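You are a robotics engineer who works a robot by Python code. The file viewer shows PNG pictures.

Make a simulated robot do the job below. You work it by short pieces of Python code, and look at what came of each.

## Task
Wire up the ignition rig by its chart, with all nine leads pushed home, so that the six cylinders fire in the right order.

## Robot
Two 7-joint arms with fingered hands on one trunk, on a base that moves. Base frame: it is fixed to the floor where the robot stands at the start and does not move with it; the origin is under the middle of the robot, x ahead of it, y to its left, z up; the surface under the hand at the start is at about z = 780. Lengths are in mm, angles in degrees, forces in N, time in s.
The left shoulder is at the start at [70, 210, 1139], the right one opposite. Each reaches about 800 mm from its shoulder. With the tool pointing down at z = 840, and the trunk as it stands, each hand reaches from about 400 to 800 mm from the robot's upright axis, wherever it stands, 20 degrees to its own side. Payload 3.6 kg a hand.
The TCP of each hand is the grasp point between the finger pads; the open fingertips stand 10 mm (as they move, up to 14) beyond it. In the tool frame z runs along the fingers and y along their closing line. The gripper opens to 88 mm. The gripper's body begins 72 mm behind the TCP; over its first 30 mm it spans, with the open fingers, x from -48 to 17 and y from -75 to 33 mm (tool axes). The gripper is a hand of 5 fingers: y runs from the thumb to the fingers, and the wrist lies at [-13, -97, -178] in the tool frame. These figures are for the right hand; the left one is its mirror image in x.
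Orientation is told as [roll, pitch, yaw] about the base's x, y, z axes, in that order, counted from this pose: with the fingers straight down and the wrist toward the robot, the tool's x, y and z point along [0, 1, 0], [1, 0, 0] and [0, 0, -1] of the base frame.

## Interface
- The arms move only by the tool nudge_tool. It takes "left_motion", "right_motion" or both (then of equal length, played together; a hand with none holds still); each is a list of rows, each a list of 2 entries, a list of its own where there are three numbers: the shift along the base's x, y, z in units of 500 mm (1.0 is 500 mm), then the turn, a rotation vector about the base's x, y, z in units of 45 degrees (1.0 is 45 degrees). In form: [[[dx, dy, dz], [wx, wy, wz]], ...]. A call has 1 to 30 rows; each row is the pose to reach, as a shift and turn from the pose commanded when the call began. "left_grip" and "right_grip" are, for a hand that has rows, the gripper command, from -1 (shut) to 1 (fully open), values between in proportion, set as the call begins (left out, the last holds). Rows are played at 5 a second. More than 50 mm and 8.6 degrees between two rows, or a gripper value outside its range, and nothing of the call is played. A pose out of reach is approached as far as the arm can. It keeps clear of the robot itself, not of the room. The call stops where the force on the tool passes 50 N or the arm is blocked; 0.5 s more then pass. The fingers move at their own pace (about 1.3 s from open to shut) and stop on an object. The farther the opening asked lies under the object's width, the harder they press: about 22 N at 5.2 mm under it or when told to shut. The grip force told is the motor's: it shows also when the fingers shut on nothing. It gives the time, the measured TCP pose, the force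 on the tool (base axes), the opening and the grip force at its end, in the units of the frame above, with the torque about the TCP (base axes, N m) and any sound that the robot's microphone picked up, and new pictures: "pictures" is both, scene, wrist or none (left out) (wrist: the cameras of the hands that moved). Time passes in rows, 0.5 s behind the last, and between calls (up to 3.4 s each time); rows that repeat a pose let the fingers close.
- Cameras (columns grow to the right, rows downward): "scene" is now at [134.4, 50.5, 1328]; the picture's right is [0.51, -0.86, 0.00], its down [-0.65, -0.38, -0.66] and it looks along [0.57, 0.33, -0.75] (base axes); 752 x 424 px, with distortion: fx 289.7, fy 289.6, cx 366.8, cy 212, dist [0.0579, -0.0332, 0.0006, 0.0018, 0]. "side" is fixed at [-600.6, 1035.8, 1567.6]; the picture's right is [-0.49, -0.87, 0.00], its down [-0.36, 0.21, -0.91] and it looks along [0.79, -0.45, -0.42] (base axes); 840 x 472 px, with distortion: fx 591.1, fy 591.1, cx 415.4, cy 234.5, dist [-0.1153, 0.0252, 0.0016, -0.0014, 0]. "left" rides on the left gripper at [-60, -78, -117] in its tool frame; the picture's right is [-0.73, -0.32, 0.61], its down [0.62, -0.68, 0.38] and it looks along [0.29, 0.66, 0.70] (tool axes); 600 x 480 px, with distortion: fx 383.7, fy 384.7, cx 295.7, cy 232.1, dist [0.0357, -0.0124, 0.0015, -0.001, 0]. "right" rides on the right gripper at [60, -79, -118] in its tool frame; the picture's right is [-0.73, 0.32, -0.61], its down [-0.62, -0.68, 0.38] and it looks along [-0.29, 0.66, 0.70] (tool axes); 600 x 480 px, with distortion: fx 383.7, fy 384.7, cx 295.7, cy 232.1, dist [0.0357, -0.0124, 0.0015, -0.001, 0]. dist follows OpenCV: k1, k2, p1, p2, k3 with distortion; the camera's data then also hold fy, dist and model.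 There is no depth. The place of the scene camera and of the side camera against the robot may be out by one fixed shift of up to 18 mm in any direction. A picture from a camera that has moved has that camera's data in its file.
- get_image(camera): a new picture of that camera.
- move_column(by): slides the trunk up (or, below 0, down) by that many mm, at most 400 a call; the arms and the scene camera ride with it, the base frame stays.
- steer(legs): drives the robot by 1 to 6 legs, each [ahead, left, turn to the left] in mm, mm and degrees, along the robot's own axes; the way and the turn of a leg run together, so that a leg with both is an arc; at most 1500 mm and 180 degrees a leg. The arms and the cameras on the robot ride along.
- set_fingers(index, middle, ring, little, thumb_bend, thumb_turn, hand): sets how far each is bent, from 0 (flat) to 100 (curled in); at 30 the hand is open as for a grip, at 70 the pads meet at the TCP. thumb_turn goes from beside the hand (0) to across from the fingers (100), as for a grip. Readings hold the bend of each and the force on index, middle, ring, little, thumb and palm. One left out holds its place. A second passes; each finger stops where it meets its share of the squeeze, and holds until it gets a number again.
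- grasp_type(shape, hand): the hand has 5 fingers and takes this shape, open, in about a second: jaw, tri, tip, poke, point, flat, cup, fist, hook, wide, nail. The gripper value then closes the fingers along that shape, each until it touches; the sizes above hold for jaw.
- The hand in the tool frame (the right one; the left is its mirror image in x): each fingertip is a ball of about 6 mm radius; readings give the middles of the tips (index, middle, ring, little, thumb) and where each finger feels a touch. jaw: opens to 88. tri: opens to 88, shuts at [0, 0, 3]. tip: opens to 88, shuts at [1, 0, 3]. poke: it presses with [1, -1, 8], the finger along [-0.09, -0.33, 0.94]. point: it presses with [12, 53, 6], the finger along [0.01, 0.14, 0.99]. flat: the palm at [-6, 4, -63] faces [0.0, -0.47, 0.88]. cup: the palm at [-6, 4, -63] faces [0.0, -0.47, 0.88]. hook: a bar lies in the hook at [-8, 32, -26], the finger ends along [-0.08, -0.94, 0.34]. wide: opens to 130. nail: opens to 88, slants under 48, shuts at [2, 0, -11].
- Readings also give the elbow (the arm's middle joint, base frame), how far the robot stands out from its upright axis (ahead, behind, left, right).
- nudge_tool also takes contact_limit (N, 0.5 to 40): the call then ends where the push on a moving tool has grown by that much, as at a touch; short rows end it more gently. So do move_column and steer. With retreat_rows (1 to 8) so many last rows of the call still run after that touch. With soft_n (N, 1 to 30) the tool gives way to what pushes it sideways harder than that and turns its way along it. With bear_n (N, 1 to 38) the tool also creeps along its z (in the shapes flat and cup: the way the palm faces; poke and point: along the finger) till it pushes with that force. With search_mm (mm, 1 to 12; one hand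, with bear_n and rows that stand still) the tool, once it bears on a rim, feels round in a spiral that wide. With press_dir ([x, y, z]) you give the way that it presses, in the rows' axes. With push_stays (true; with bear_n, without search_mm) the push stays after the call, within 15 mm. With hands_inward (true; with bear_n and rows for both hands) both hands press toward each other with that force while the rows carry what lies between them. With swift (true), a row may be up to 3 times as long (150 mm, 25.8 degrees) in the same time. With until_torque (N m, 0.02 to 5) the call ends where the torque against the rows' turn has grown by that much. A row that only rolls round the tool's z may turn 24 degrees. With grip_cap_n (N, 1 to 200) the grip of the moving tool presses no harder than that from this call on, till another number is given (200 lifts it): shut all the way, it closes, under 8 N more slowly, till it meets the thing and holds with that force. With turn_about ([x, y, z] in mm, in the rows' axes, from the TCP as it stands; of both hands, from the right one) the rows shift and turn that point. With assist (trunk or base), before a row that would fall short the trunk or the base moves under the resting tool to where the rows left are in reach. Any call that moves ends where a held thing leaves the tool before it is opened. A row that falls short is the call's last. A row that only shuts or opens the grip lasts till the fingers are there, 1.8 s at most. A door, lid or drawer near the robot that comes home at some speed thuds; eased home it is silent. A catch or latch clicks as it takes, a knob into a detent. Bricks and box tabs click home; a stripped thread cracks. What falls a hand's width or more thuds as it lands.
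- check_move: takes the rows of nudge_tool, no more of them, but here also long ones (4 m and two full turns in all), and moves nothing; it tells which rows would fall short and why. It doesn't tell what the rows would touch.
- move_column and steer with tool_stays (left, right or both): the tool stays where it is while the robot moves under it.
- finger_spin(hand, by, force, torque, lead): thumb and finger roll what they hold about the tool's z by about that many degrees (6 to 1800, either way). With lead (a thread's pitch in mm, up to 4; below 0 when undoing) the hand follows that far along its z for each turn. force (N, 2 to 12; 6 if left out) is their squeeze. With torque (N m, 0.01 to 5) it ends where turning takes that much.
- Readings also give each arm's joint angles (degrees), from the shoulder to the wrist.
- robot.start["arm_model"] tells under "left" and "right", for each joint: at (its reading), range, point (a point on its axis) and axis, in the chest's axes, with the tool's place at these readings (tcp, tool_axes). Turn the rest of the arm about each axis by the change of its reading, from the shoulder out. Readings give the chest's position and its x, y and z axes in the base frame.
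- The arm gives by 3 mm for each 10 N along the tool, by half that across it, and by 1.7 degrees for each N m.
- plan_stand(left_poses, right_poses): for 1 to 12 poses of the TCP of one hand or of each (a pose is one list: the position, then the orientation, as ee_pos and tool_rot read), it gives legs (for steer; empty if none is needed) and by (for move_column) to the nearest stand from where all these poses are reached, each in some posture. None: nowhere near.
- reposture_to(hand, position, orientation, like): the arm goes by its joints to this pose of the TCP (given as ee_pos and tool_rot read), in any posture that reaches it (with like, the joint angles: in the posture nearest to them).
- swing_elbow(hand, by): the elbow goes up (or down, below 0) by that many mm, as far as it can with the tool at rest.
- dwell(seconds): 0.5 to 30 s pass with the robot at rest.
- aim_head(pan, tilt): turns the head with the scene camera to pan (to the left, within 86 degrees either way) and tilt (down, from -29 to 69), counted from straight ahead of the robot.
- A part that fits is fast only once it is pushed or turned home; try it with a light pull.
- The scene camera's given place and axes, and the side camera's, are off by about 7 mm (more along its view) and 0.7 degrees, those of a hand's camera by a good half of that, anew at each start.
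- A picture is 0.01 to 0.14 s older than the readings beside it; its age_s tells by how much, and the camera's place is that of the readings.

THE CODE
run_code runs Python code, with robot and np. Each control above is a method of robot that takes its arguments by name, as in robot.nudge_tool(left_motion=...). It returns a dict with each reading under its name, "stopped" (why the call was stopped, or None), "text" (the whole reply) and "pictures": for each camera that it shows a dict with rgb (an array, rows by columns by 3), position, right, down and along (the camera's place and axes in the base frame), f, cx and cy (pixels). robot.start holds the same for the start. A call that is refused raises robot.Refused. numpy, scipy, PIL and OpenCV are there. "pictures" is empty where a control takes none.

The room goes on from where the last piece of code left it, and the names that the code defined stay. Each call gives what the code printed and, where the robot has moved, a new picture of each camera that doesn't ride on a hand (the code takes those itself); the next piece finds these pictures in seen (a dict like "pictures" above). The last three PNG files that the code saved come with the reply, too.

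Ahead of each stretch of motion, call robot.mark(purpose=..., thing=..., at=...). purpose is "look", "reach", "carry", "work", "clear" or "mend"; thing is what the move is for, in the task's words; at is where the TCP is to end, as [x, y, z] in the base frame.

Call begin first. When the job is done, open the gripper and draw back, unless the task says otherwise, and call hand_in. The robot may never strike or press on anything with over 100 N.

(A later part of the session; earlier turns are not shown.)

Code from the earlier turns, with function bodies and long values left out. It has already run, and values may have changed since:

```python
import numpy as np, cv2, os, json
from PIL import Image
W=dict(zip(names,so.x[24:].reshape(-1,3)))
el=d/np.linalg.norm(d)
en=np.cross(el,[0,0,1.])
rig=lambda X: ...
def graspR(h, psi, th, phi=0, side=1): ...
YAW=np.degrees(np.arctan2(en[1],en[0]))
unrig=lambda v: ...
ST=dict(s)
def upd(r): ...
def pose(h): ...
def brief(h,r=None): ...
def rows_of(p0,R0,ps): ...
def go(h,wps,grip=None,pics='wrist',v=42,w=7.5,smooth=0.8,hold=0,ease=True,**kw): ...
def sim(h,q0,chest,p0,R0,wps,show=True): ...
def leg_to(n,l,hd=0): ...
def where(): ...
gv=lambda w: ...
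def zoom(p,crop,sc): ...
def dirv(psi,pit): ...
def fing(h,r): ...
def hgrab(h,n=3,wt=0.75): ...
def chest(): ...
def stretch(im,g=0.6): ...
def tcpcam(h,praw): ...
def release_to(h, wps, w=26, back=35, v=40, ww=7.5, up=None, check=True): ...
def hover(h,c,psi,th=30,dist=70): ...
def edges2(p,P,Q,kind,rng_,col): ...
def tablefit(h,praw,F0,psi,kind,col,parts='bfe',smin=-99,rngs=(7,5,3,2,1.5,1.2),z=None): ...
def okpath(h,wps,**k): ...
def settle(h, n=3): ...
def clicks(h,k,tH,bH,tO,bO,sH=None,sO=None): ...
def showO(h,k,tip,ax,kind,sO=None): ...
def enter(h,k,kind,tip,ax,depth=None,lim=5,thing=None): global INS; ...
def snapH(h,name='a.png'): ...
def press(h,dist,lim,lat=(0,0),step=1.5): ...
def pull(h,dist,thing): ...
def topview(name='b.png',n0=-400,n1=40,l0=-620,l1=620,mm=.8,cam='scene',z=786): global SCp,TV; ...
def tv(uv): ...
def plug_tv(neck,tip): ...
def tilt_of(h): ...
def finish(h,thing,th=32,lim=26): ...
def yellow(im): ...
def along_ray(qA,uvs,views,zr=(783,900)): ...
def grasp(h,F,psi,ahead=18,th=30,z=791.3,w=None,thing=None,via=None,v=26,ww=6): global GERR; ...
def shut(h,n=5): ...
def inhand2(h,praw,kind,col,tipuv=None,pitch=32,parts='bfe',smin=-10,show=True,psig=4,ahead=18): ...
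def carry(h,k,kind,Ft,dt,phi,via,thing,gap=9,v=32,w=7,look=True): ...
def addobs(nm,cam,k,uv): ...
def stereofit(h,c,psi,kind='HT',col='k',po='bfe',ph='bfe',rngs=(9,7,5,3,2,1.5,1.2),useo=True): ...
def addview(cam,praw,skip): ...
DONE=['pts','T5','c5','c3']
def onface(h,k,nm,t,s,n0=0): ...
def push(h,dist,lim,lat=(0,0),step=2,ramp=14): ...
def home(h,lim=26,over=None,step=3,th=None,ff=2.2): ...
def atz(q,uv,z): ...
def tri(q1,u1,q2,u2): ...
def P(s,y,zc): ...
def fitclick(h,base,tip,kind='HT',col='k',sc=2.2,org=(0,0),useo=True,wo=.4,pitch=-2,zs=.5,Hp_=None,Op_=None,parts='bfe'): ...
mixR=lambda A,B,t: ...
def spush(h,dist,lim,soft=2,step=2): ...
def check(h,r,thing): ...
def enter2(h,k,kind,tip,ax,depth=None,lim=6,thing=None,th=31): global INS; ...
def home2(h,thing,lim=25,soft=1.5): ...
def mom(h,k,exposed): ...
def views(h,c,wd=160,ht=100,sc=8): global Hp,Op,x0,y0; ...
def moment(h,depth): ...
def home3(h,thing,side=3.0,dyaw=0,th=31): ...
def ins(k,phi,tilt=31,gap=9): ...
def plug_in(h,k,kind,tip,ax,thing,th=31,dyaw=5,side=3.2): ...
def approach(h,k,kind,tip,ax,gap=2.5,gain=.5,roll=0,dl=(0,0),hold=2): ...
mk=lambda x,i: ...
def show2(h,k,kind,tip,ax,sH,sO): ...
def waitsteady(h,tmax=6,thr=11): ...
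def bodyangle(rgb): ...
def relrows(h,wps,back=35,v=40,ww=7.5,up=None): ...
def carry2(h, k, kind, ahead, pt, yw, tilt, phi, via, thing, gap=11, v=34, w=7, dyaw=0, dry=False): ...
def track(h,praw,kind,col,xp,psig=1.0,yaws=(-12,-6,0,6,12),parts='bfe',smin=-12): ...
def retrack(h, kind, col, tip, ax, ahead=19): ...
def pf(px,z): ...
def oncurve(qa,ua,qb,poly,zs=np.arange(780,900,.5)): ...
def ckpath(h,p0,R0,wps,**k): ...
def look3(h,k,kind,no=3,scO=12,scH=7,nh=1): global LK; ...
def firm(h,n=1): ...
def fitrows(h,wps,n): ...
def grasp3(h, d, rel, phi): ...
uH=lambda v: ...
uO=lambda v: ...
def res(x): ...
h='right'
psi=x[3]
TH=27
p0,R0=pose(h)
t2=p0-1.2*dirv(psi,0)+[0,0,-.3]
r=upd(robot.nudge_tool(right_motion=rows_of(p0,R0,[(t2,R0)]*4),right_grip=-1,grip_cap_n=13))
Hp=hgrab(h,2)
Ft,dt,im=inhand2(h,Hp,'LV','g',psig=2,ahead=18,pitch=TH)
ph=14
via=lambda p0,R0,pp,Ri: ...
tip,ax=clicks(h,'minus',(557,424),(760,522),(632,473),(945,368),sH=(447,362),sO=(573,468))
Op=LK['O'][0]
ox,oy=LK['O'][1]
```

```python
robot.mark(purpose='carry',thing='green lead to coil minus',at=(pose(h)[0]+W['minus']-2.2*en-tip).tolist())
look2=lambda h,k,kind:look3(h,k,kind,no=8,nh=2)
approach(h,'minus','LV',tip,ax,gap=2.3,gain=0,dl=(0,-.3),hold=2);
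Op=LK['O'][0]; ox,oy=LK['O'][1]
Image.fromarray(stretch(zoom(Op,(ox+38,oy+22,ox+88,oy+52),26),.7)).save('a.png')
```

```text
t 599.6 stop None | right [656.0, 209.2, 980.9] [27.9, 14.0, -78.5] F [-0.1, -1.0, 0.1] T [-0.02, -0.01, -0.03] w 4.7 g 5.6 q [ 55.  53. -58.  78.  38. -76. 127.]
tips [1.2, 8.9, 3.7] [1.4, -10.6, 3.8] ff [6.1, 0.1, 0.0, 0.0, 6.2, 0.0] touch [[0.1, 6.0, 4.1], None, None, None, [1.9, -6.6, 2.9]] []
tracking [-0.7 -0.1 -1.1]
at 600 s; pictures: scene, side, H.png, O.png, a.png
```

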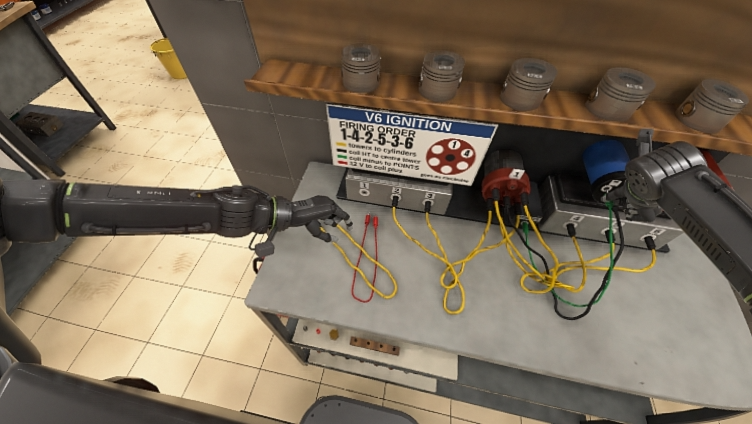

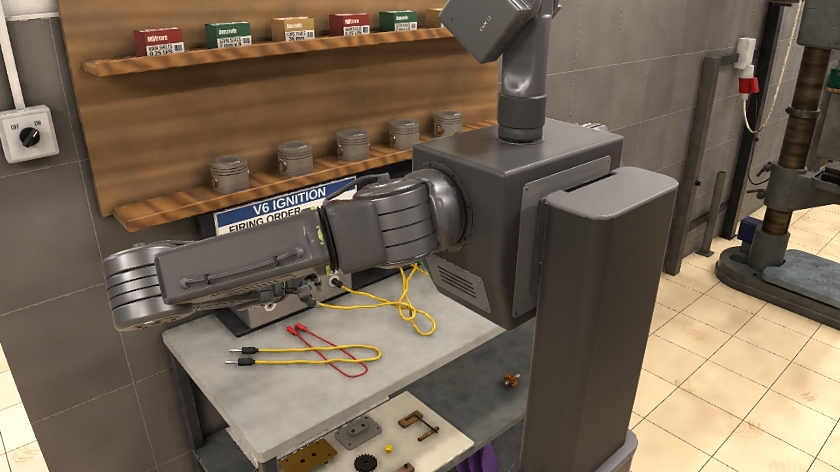

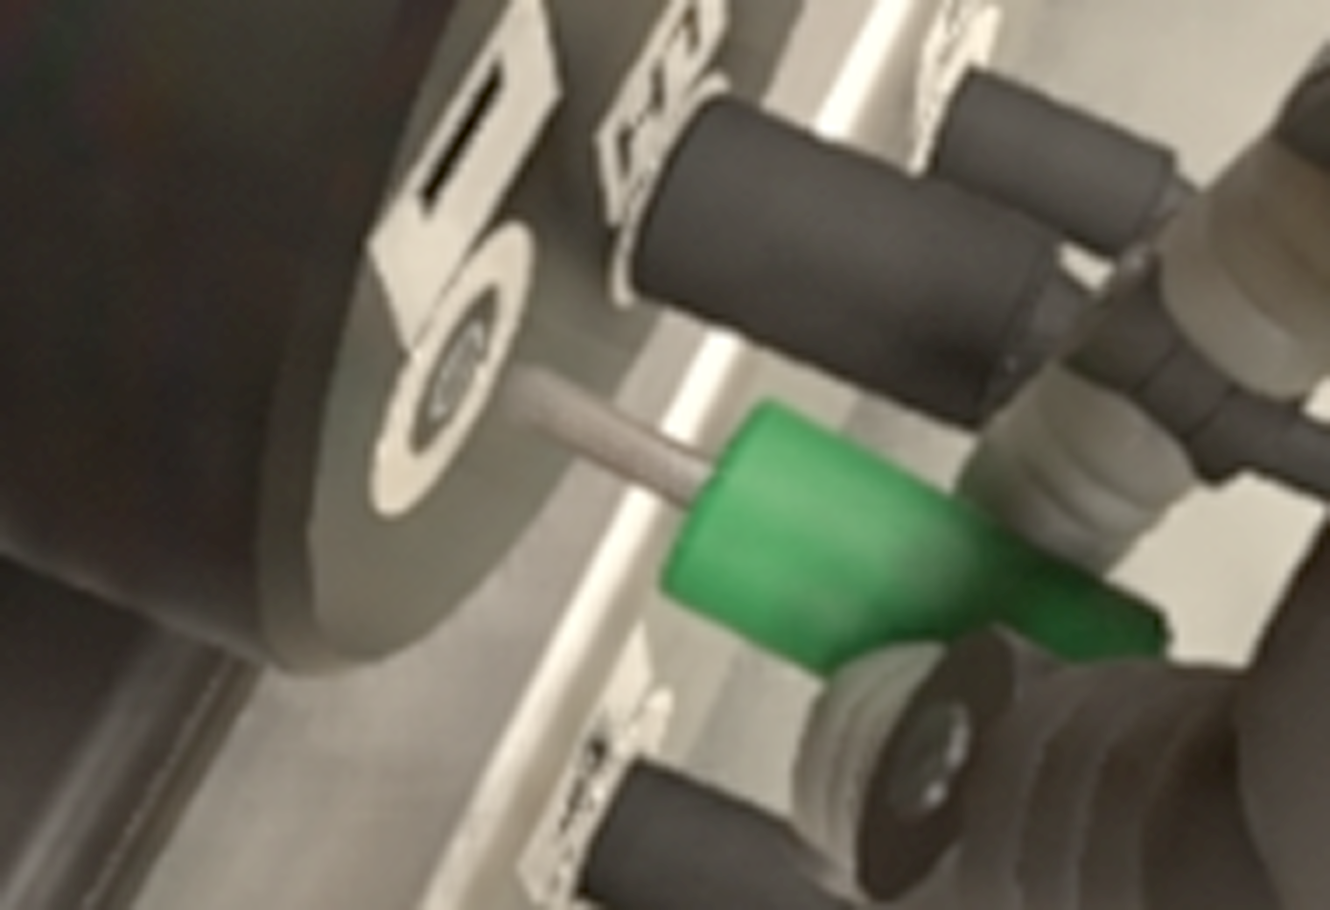

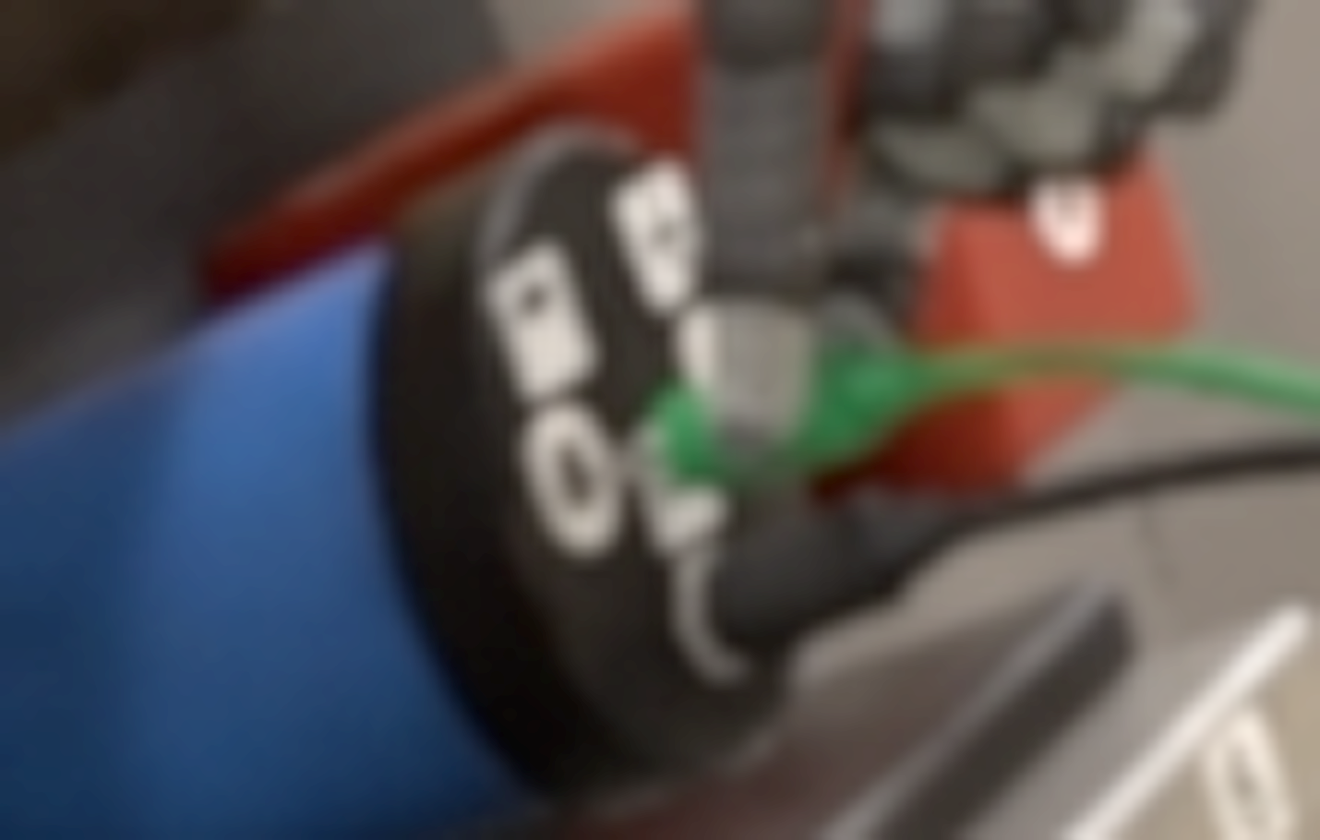

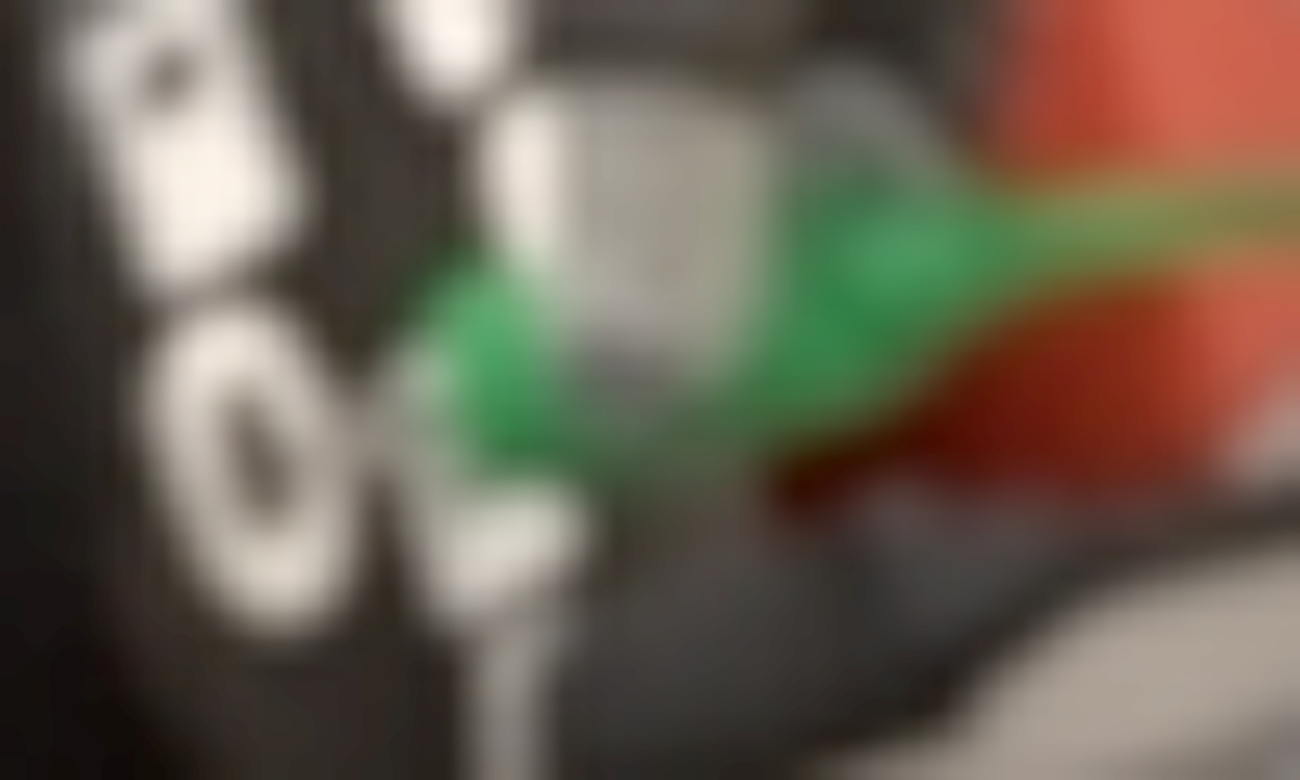

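```python
tip,ax=clicks(h,'minus',(495,385),(698,482),(601,479),(912,375),sH=(456,370),sO=(573,480))
r=enter2(h,'minus','LV',tip,ax,thing='green lead into coil minus',lim=4,th=None,depth=7)
look3(h,'minus','LV');
```

```text
anchor shifts [0.3 0.2 0. ] [-0.8 -0.5  0.7] | tip-socket [-2.1 -0.4 -1.2] axis l,z [-1.7  3.6] obs px resid [-0.8  0.3]
tool tip [29.4  1.6 18. ] pitch 24.0 yaw 0.7
t 602.2 stop stopped in row 7 (right hand): the force on the tool changed by as much as was asked; the commanded pose now lies on the row's line, as far along as the tool got | right [665.3, 210.3, 983.2] [27.9, 13.9, -78.5] F [-1.5, 0.3, -1.0] T [0.0, -0.01, -0.01] w 5.3 g 13.1 q [ 56.  52. -58.  76.  37. -76. 125.]
tips [0.6, 8.5, 3.0] [1.2, -9.0, 3.5] ff [13.0, 0.1, 0.1, 0.1, 11.9, 0.0] touch [[1.2, 6.2, 3.0], None, None, None, [1.2, -5.9, 3.0]] []
depth 7.3 to home [6.2 0.2 1.1] F rig [-1.4  0.6 -1. ] tilt 28
at 602 s; pictures: scene, side, H.png, O.png
```

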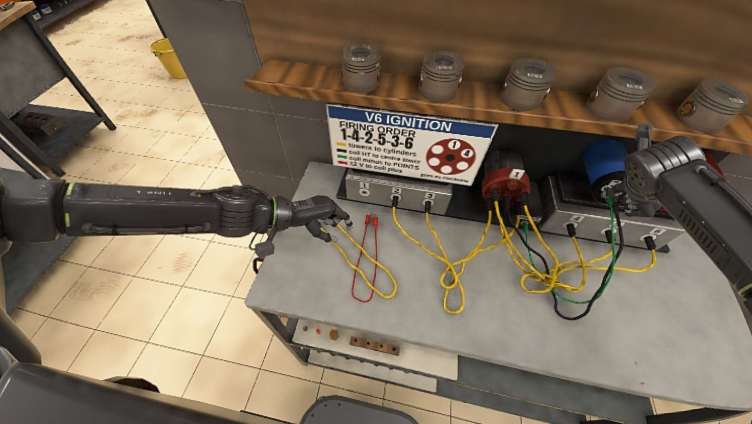

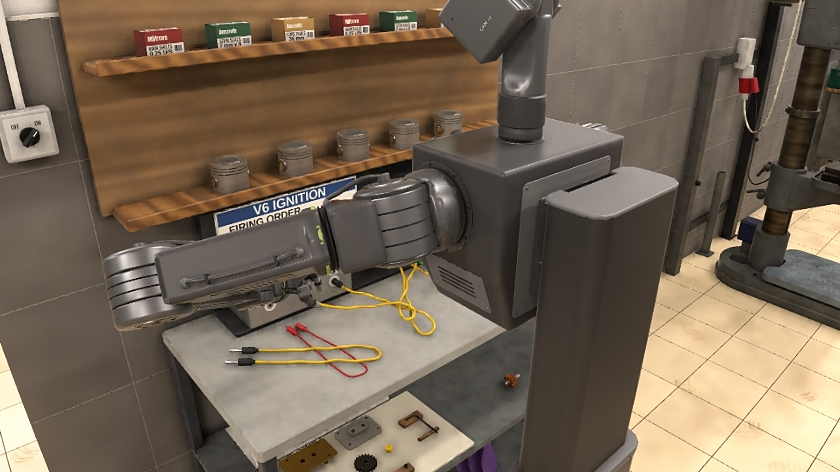

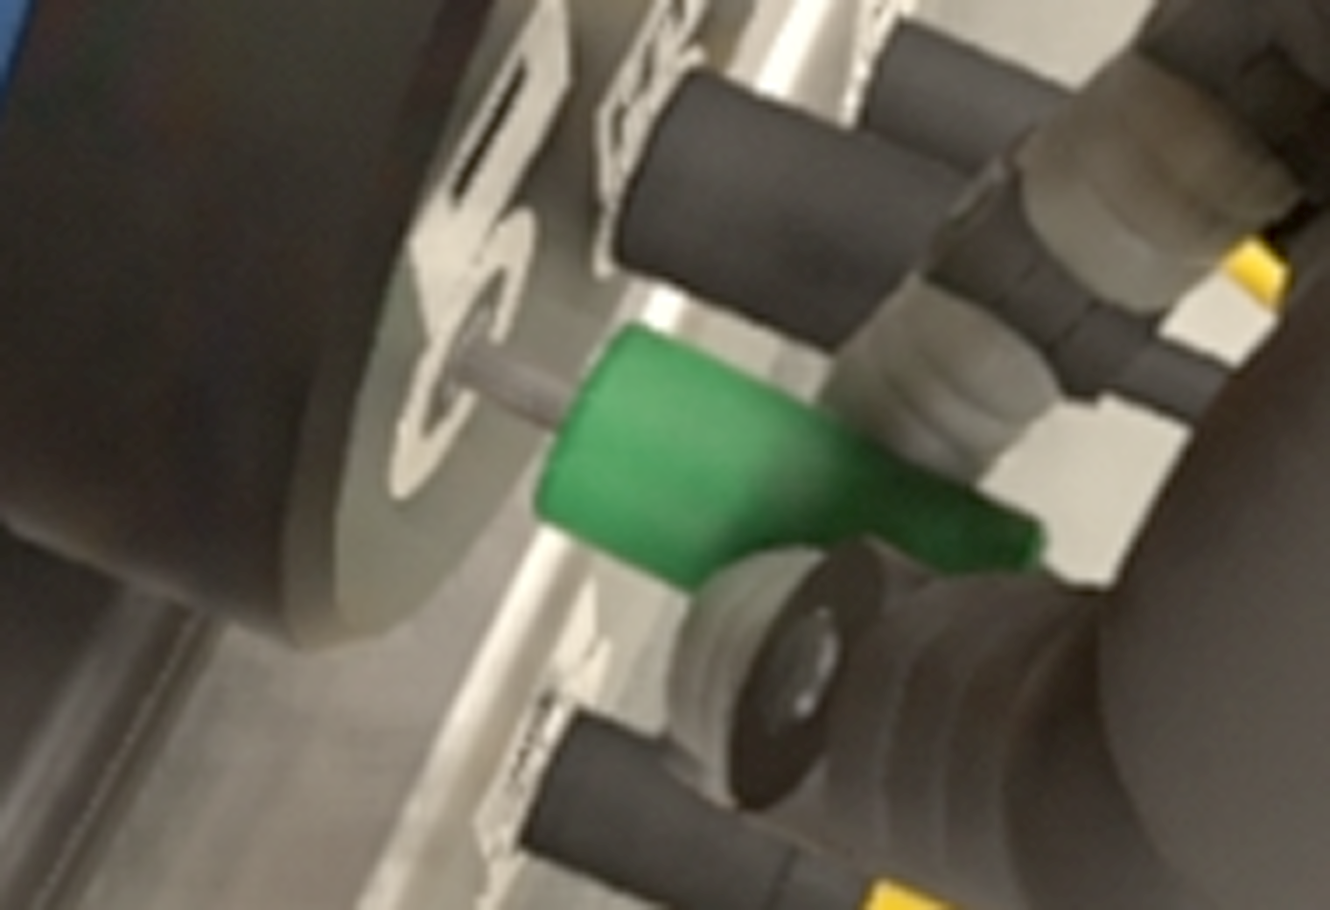

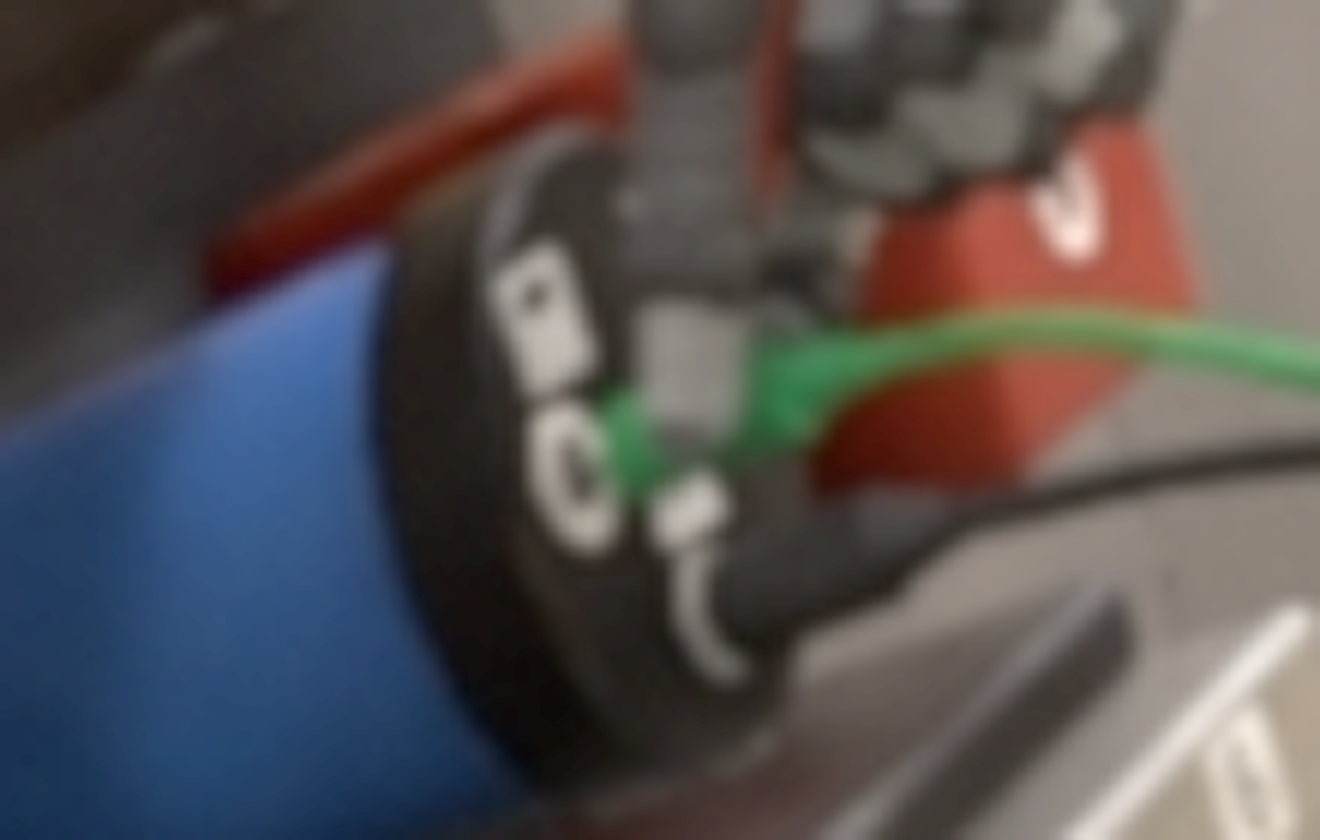

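```python
firm(h)
r=home3(h,'green lead at coil minus',dyaw=2,side=1.5,th=32)
```

```text
t 603.0 stop None | right [663.8, 210.1, 982.5] [27.9, 14.0, -78.6] F [0.1, -0.3, 0.1] T [-0.04, 0.02, -0.02] w 5.0 g 9.8 q [ 56.  52. -58.  76.  37. -76. 125.]
tips [1.2, 8.4, 3.7] [2.8, -10.2, 3.3] ff [9.9, 0.0, 0.0, 0.0, 9.7, 0.1] touch [[2.5, 5.5, 3.8], None, None, None, [2.1, -6.2, 2.2]] []
  F rig [ 0.  -0.3  0.1] M [-0.035, 0.031, -0.011] lever 30 dF [ 0.  -0.3 -1. ]
t 604.4 stop None | right [670.6, 211.7, 984.9] [31.2, 13.9, -80.7] F [-10.4, -3.1, -1.1] T [-0.02, 0.08, -0.03] w 5.1 g 22.3 q [ 55.  50. -57.  75.  34. -76. 130.]
tips [0.9, 8.5, 4.0] [-0.1, -8.9, 2.4] ff [22.9, 0.0, 0.0, 0.0, 21.6, 0.0] touch [[1.1, 5.6, 3.3], None, None, None, [0.1, -6.0, 2.1]] []
to home 0.8
  F rig [-10.8  -1.   -1.1] M [0.001, 0.012, -0.012] lever 26 dF [ 0.  -0.5 -0.5]
t 606.1 stop None | right [678.8, 212.9, 986.5] [31.1, 14.0, -80.9] F [-15.3, -3.6, -1.0] T [0.06, 0.11, -0.12] w 5.0 g 21.8 q [ 57.  48. -57.  72.  34. -75. 128.]
tips [-0.1, 10.6, 4.5] [-3.5, -7.5, 1.0] ff [23.1, 0.0, 0.0, 0.0, 22.1, 0.1] touch [[0.3, 7.4, 4.5], None, None, None, [-3.4, -4.2, 0.8]] [('heard', 'snap')]
to home [-7.5  0.3 -2.2] F rig [-15.7  -0.5  -1. ] HEARD snap
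  F rig [-15.7  -0.5  -1. ] M [0.084, -0.009, -0.128] lever 19 dF [ 0.  -6.8  0.5]
t 607.3 stop None | right [675.5, 212.9, 982.5] [31.5, 14.0, -80.7] F [5.9, -1.4, -0.4] T [-0.01, -0.01, -0.01] w 5.1 g 22.8 q [ 55.  50. -57.  75.  34. -76. 130.]
tips [1.3, 10.0, 5.0] [-0.8, -7.3, 2.2] ff [23.4, 0.0, 0.0, 0.1, 20.5, 0.0] touch [[1.3, 7.5, 4.2], None, None, None, [-0.5, -4.7, 2.0]] []
moved [-3.2  0.7 -4. ] F rig [ 5.5 -2.6 -0.4]
at 607 s; pictures: scene, side, a.png
```

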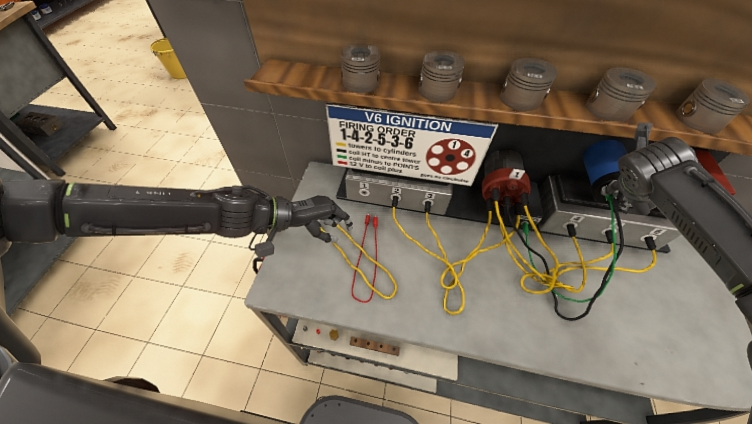

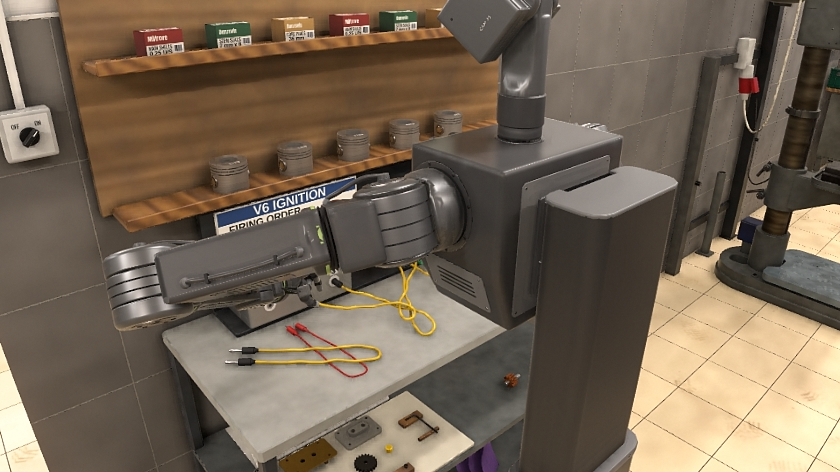

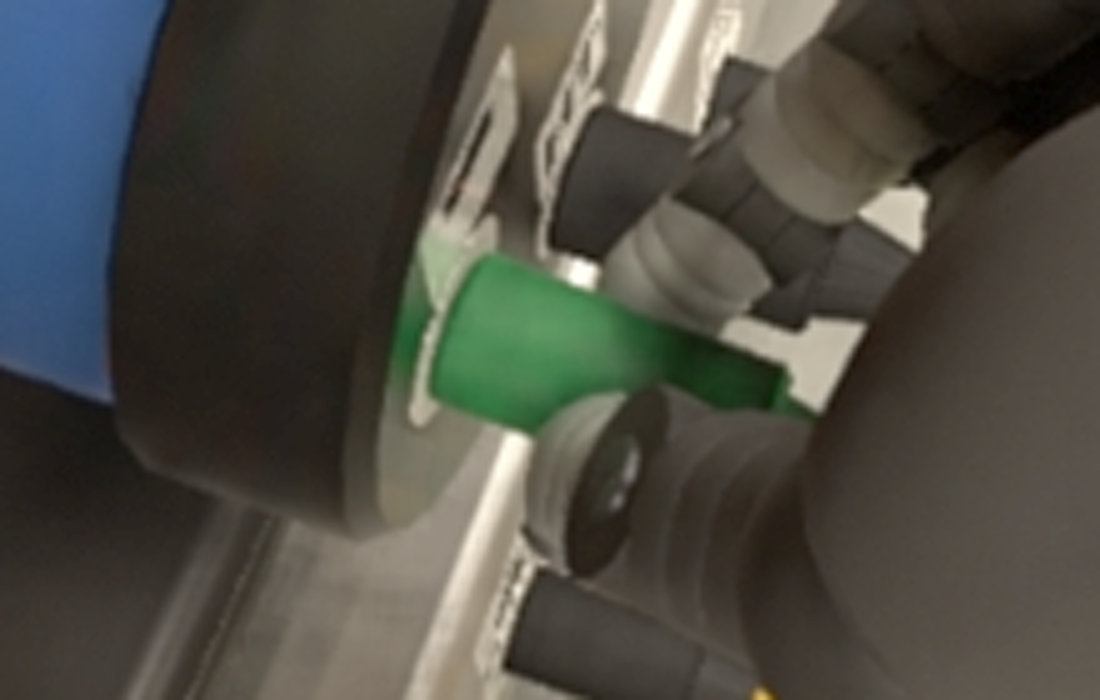

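```python
DONE.append('minus')
p0,R0=pose(h); Rn=graspR(h,YAW+52,27); pn=unrig([-150,-70,1025])
wps=[(unrig([-95,-165,1025]),mixR(R0,Rn,.3)),(pn,Rn)]
robot.mark(purpose='clear',thing='green lead at coil minus',at=pn.tolist())
r=release_to(h,wps,w=24,back=30)
if r is not None and r['stopped'] is None:
    robot.mark(purpose='reach',thing='plug of the last yellow lead',at=unrig([-150,205,1025]).tolist())
    r=upd(robot.steer(legs=[leg_to(-664,520,0)])); print(r['stopped']); where(); print(rig(pose('left')[0]),rig(pose('right')[0]))
topview('b.png',-350,30,20,600,.4)
```

```text
t 611.8 stop None | right [520.9, 292.2, 1026.3] [27.1, 0.1, -26.5] F [0.7, 0.1, -0.1] T [0.01, 0.0, 0.0] w 23.6 g 0.0 q [ 46.  78. -61. 122.  36. -58. 105.]
None
robot rig [-665.   520.7 1274.1] hd 0.1
[-227.1  636.7  965.5] [-155.5  208.8 1027.1]
at 614 s; pictures: scene, side, b.png
```

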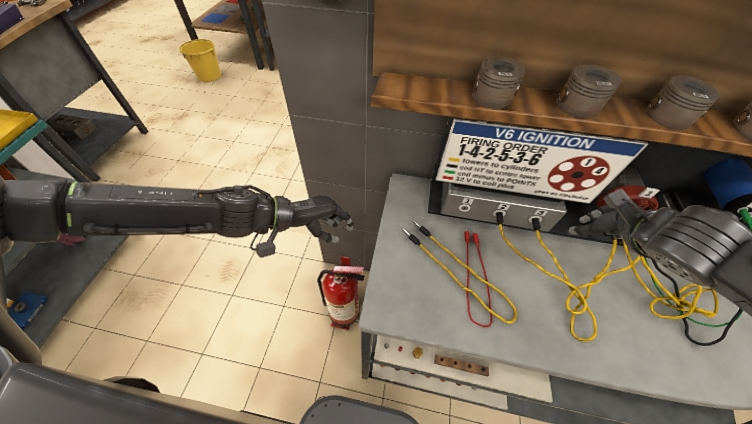

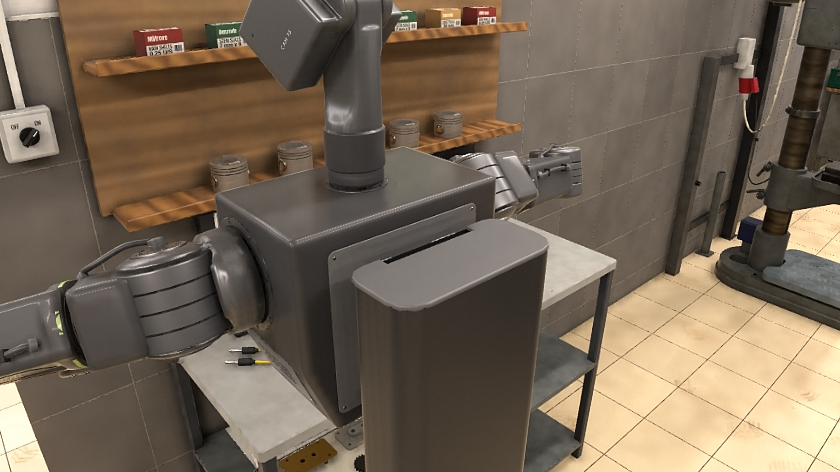

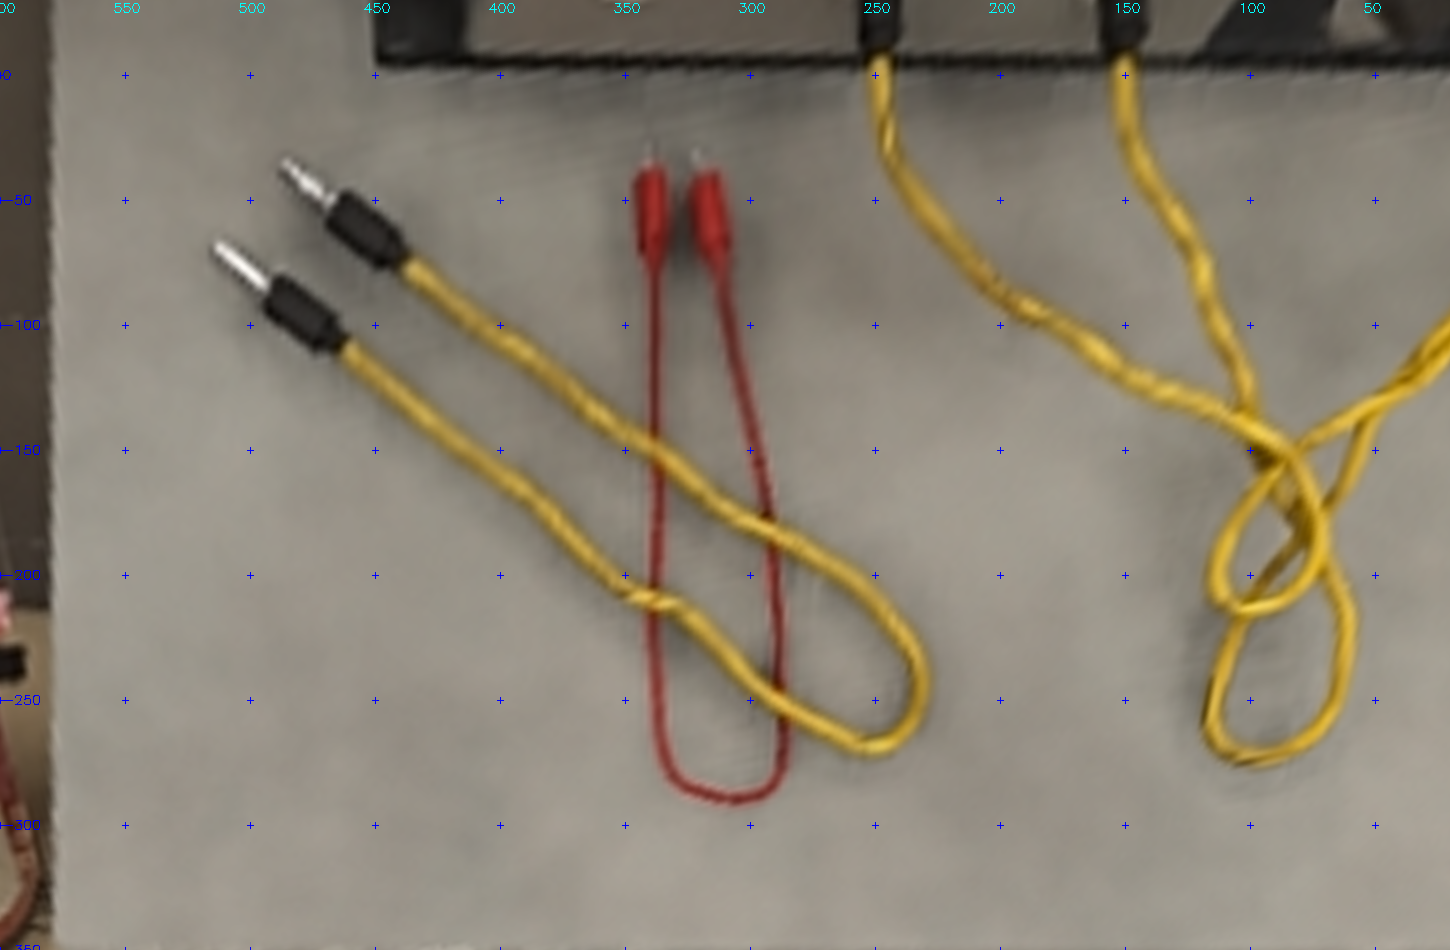

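```python
c,psi=plug_tv((405,262),(280,158)); TH=27; hv=hover(h,c,psi,th=TH,dist=65); p0,R0=pose(h)
wps=[(unrig([-120,370,930]),hv[1]),hv]
q=sim(h,ST['right_joint angles'],chest(),p0,R0,wps+[(c+[0,0,3],hv[1])])
Ri=graspR(h,YAW,28,30)
print(ckpath(h,hv[0],hv[1],[(c+[0,0,3],hv[1]),(unrig([-95,400,835]),mixR(hv[1],Ri,.6)),(W['c1']-60*en,Ri),(W['c1']-12*en,graspR(h,YAW-4,32,30))]))
robot.mark(purpose='reach',thing='plug of the last yellow lead',at=hv[0].tolist())
r=go(h,wps,grip=gv(26),v=38,pics='none')
views(h,c)
```

```text
plug rig [-60.7 454.9 788. ] psi rig 50 len 65
[-120.  370.  930.] err 0.0 worst 0.0 margin 7 [ 42.  43. -67. 109.  12. -74. 115.] elbow [ 240. -401. -172.]
[-79.6 432.2 845.9] err 0.0 worst 0.0 margin 16 [ 29.  19. -50.  84.  -5. -65. 101.] elbow [ 228. -290. -252.]
[-60.7 454.9 791. ] err 0.0 worst 0.0 margin 28 [ 27.   7. -43.  65. -14. -53.  99.] elbow [ 228. -230. -263.]
(6, 'every row is in reach')
t 616.7 stop None | right [493.9, 795.5, 846.3] [27.0, 0.2, -28.3] F [0.8, 0.0, 0.2] T [-0.02, -0.03, -0.01] w 24.2 g 0.1 q [ 42.  26. -72.  84.   5. -64. 118.]
at 617 s; pictures: scene, side, a.png, b.png
```

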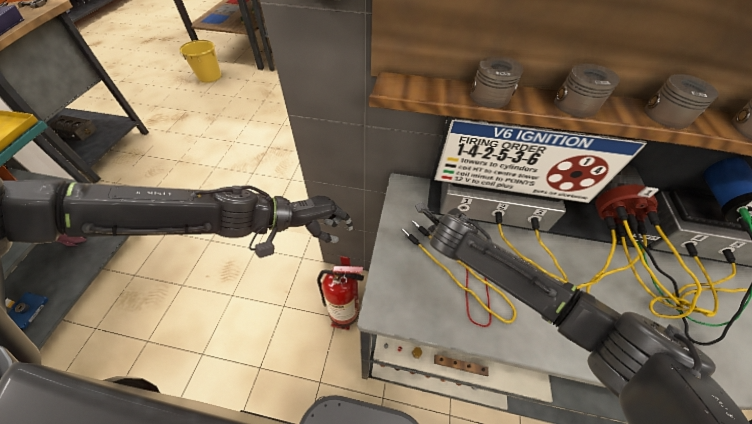

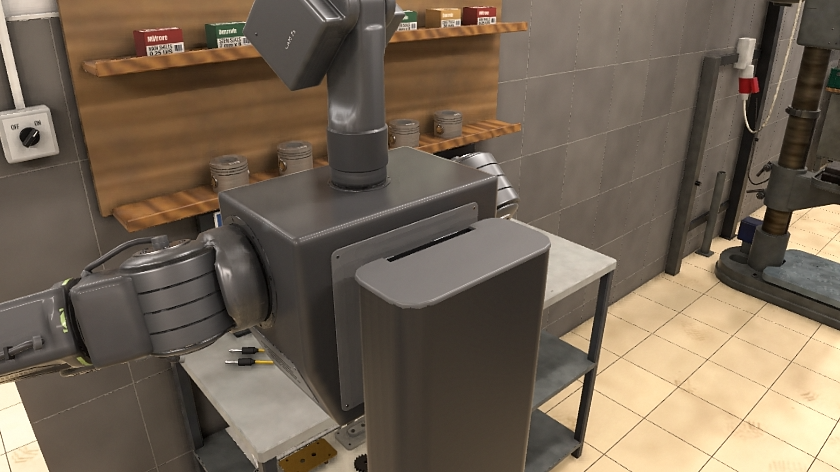

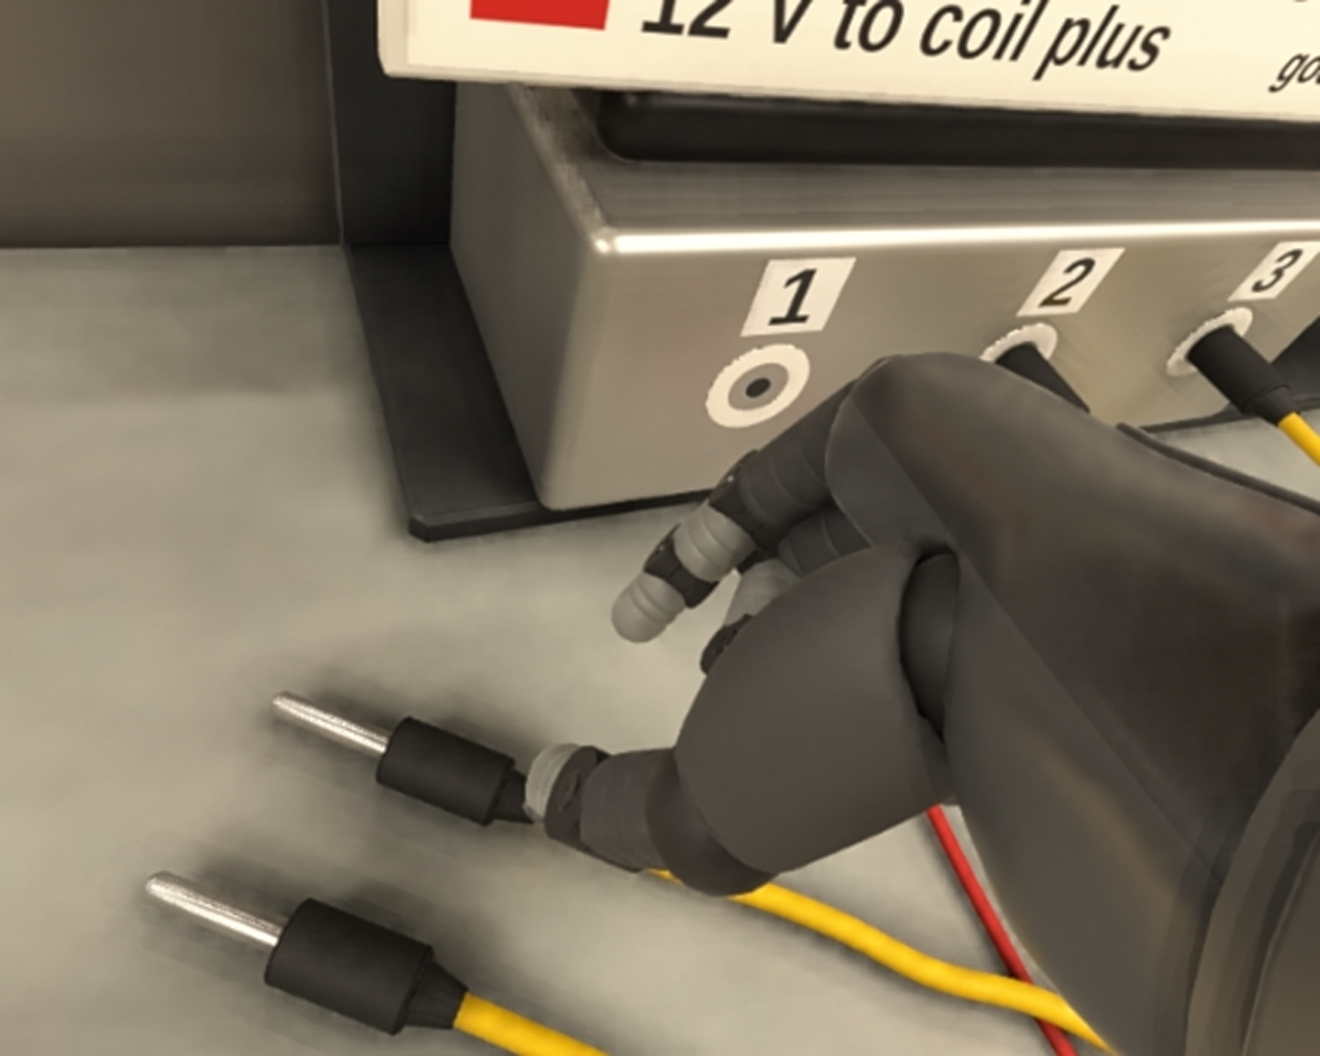

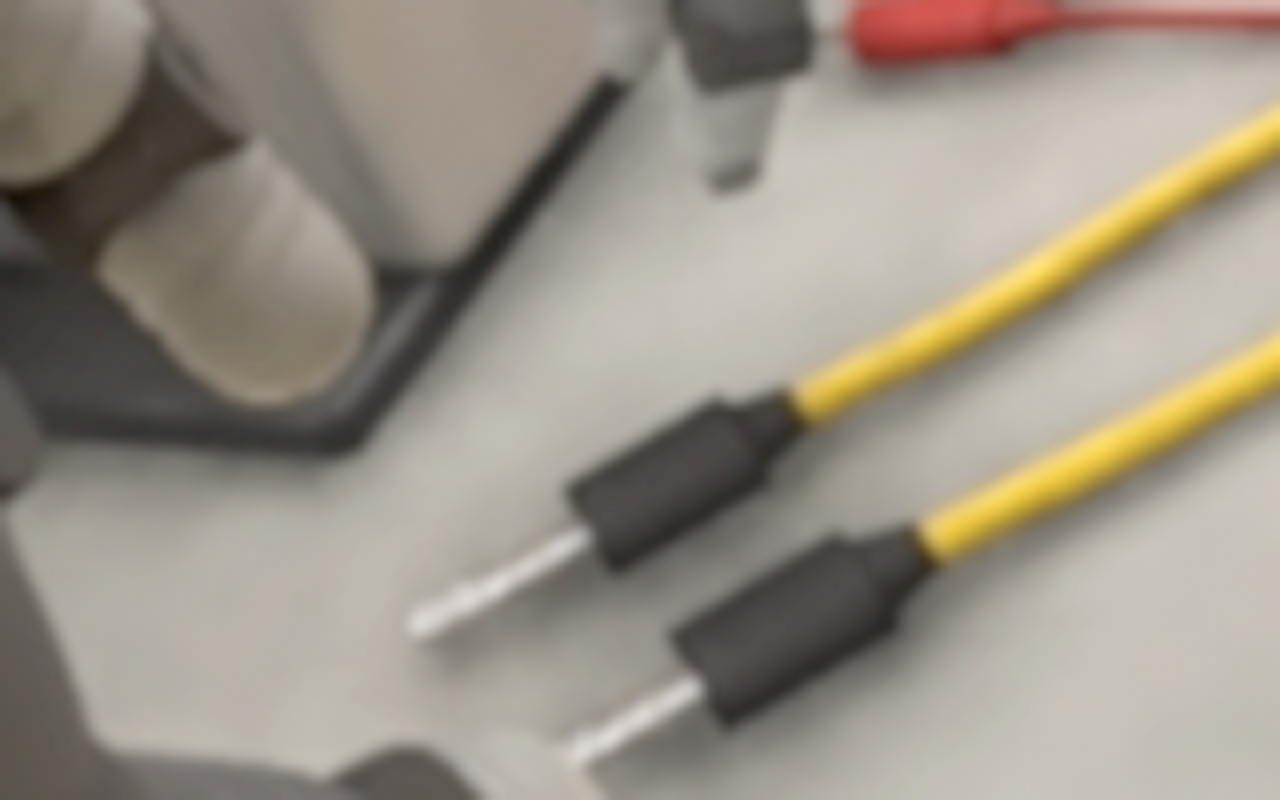

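```python
x=fitclick(h,(387,745),(272,700),'HT','k',useo=False,pitch=0)
F=x[:3]; psi=x[3]
def pinch(h,F,psi,kind,col,th,thing,ahead=19,z=790.6,w=26,cap=13,v=22):
    tg=grasp(h,F,psi,ahead=ahead,th=th,z=z,thing=thing,w=w,v=v,ww=6)
    if tg is None: return None,None
    p0,R0=pose(h); Fz=ST[h+'_wrist_force'][2]; e=tg-p0; e[2]=np.clip(e[2],-1.5,0)*.5 if Fz<2 else (.2*(Fz-3) if Fz>4 else 0); e[:2]*=.4
    r=upd(robot.nudge_tool(**{h+'_motion':rows_of(p0,R0,[(p0+e,R0)]*4),h+'_grip':-1},grip_cap_n=cap)); brief(h); fing(h,r)
    Ft,dt,im=inhand2(h,hgrab(h,2),kind,col,psig=2,ahead=ahead,pitch=th)
    Image.fromarray(im).save('a.png') if isinstance(im,np.ndarray) else im.save('a.png')
    return Ft,dt
if abs(F[2]-787.5)<1.5 and np.linalg.norm((F-14*dirv(psi,0)-c)[:2])<8:
    Ft,dt=pinch(h,F,psi,'HT','k',TH,'plug of the last yellow lead')
```

```text
plug front [-54.4 463.9 787.3] psi rig 52.1 pitch -0.2 rms 0.15
t 618.7 stop None | right [498.0, 817.3, 791.0] [27.0, 0.1, -26.3] F [0.1, -0.9, 3.7] T [0.06, 0.09, 0.0] w 25.4 g 0.1 q [ 41.  19. -74.  68.   1. -54. 120.]
tips [-0.2, 18.2, 2.8] [0.4, -18.7, 3.5] ff [0.4, 0.0, 0.1, 0.0, 3.2, 0.0] touch [[-4.9, 18.2, 9.1], None, None, None, [-4.2, -21.4, 9.4]] []
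err [ 2.6 -0.8 -0.4]
t 620.2 stop None | right [500.1, 817.6, 791.6] [27.0, 0.1, -26.3] F [1.3, 0.8, 2.6] T [-0.01, 0.07, 0.0] w 10.0 g 11.9 q [ 41.  18. -74.  68.   1. -54. 120.]
tips [7.7, 10.0, 4.1] [-1.8, -9.6, 1.8] ff [11.7, 0.0, 0.0, 0.1, 14.8, 0.1] touch [[6.0, 6.9, 3.2], None, None, None, [-1.4, -6.9, 3.1]] []
in hand: ahead,y,up,pitch,yaw [ 19.9   1.5  -1.1  29.  -17.8] score 20.0 rms 0.26 sd [0.2 0.5 0.7 1.8 1.3] tip [ 41.5 -13.7  26.6]
at 621 s; pictures: scene, side, a.png
```

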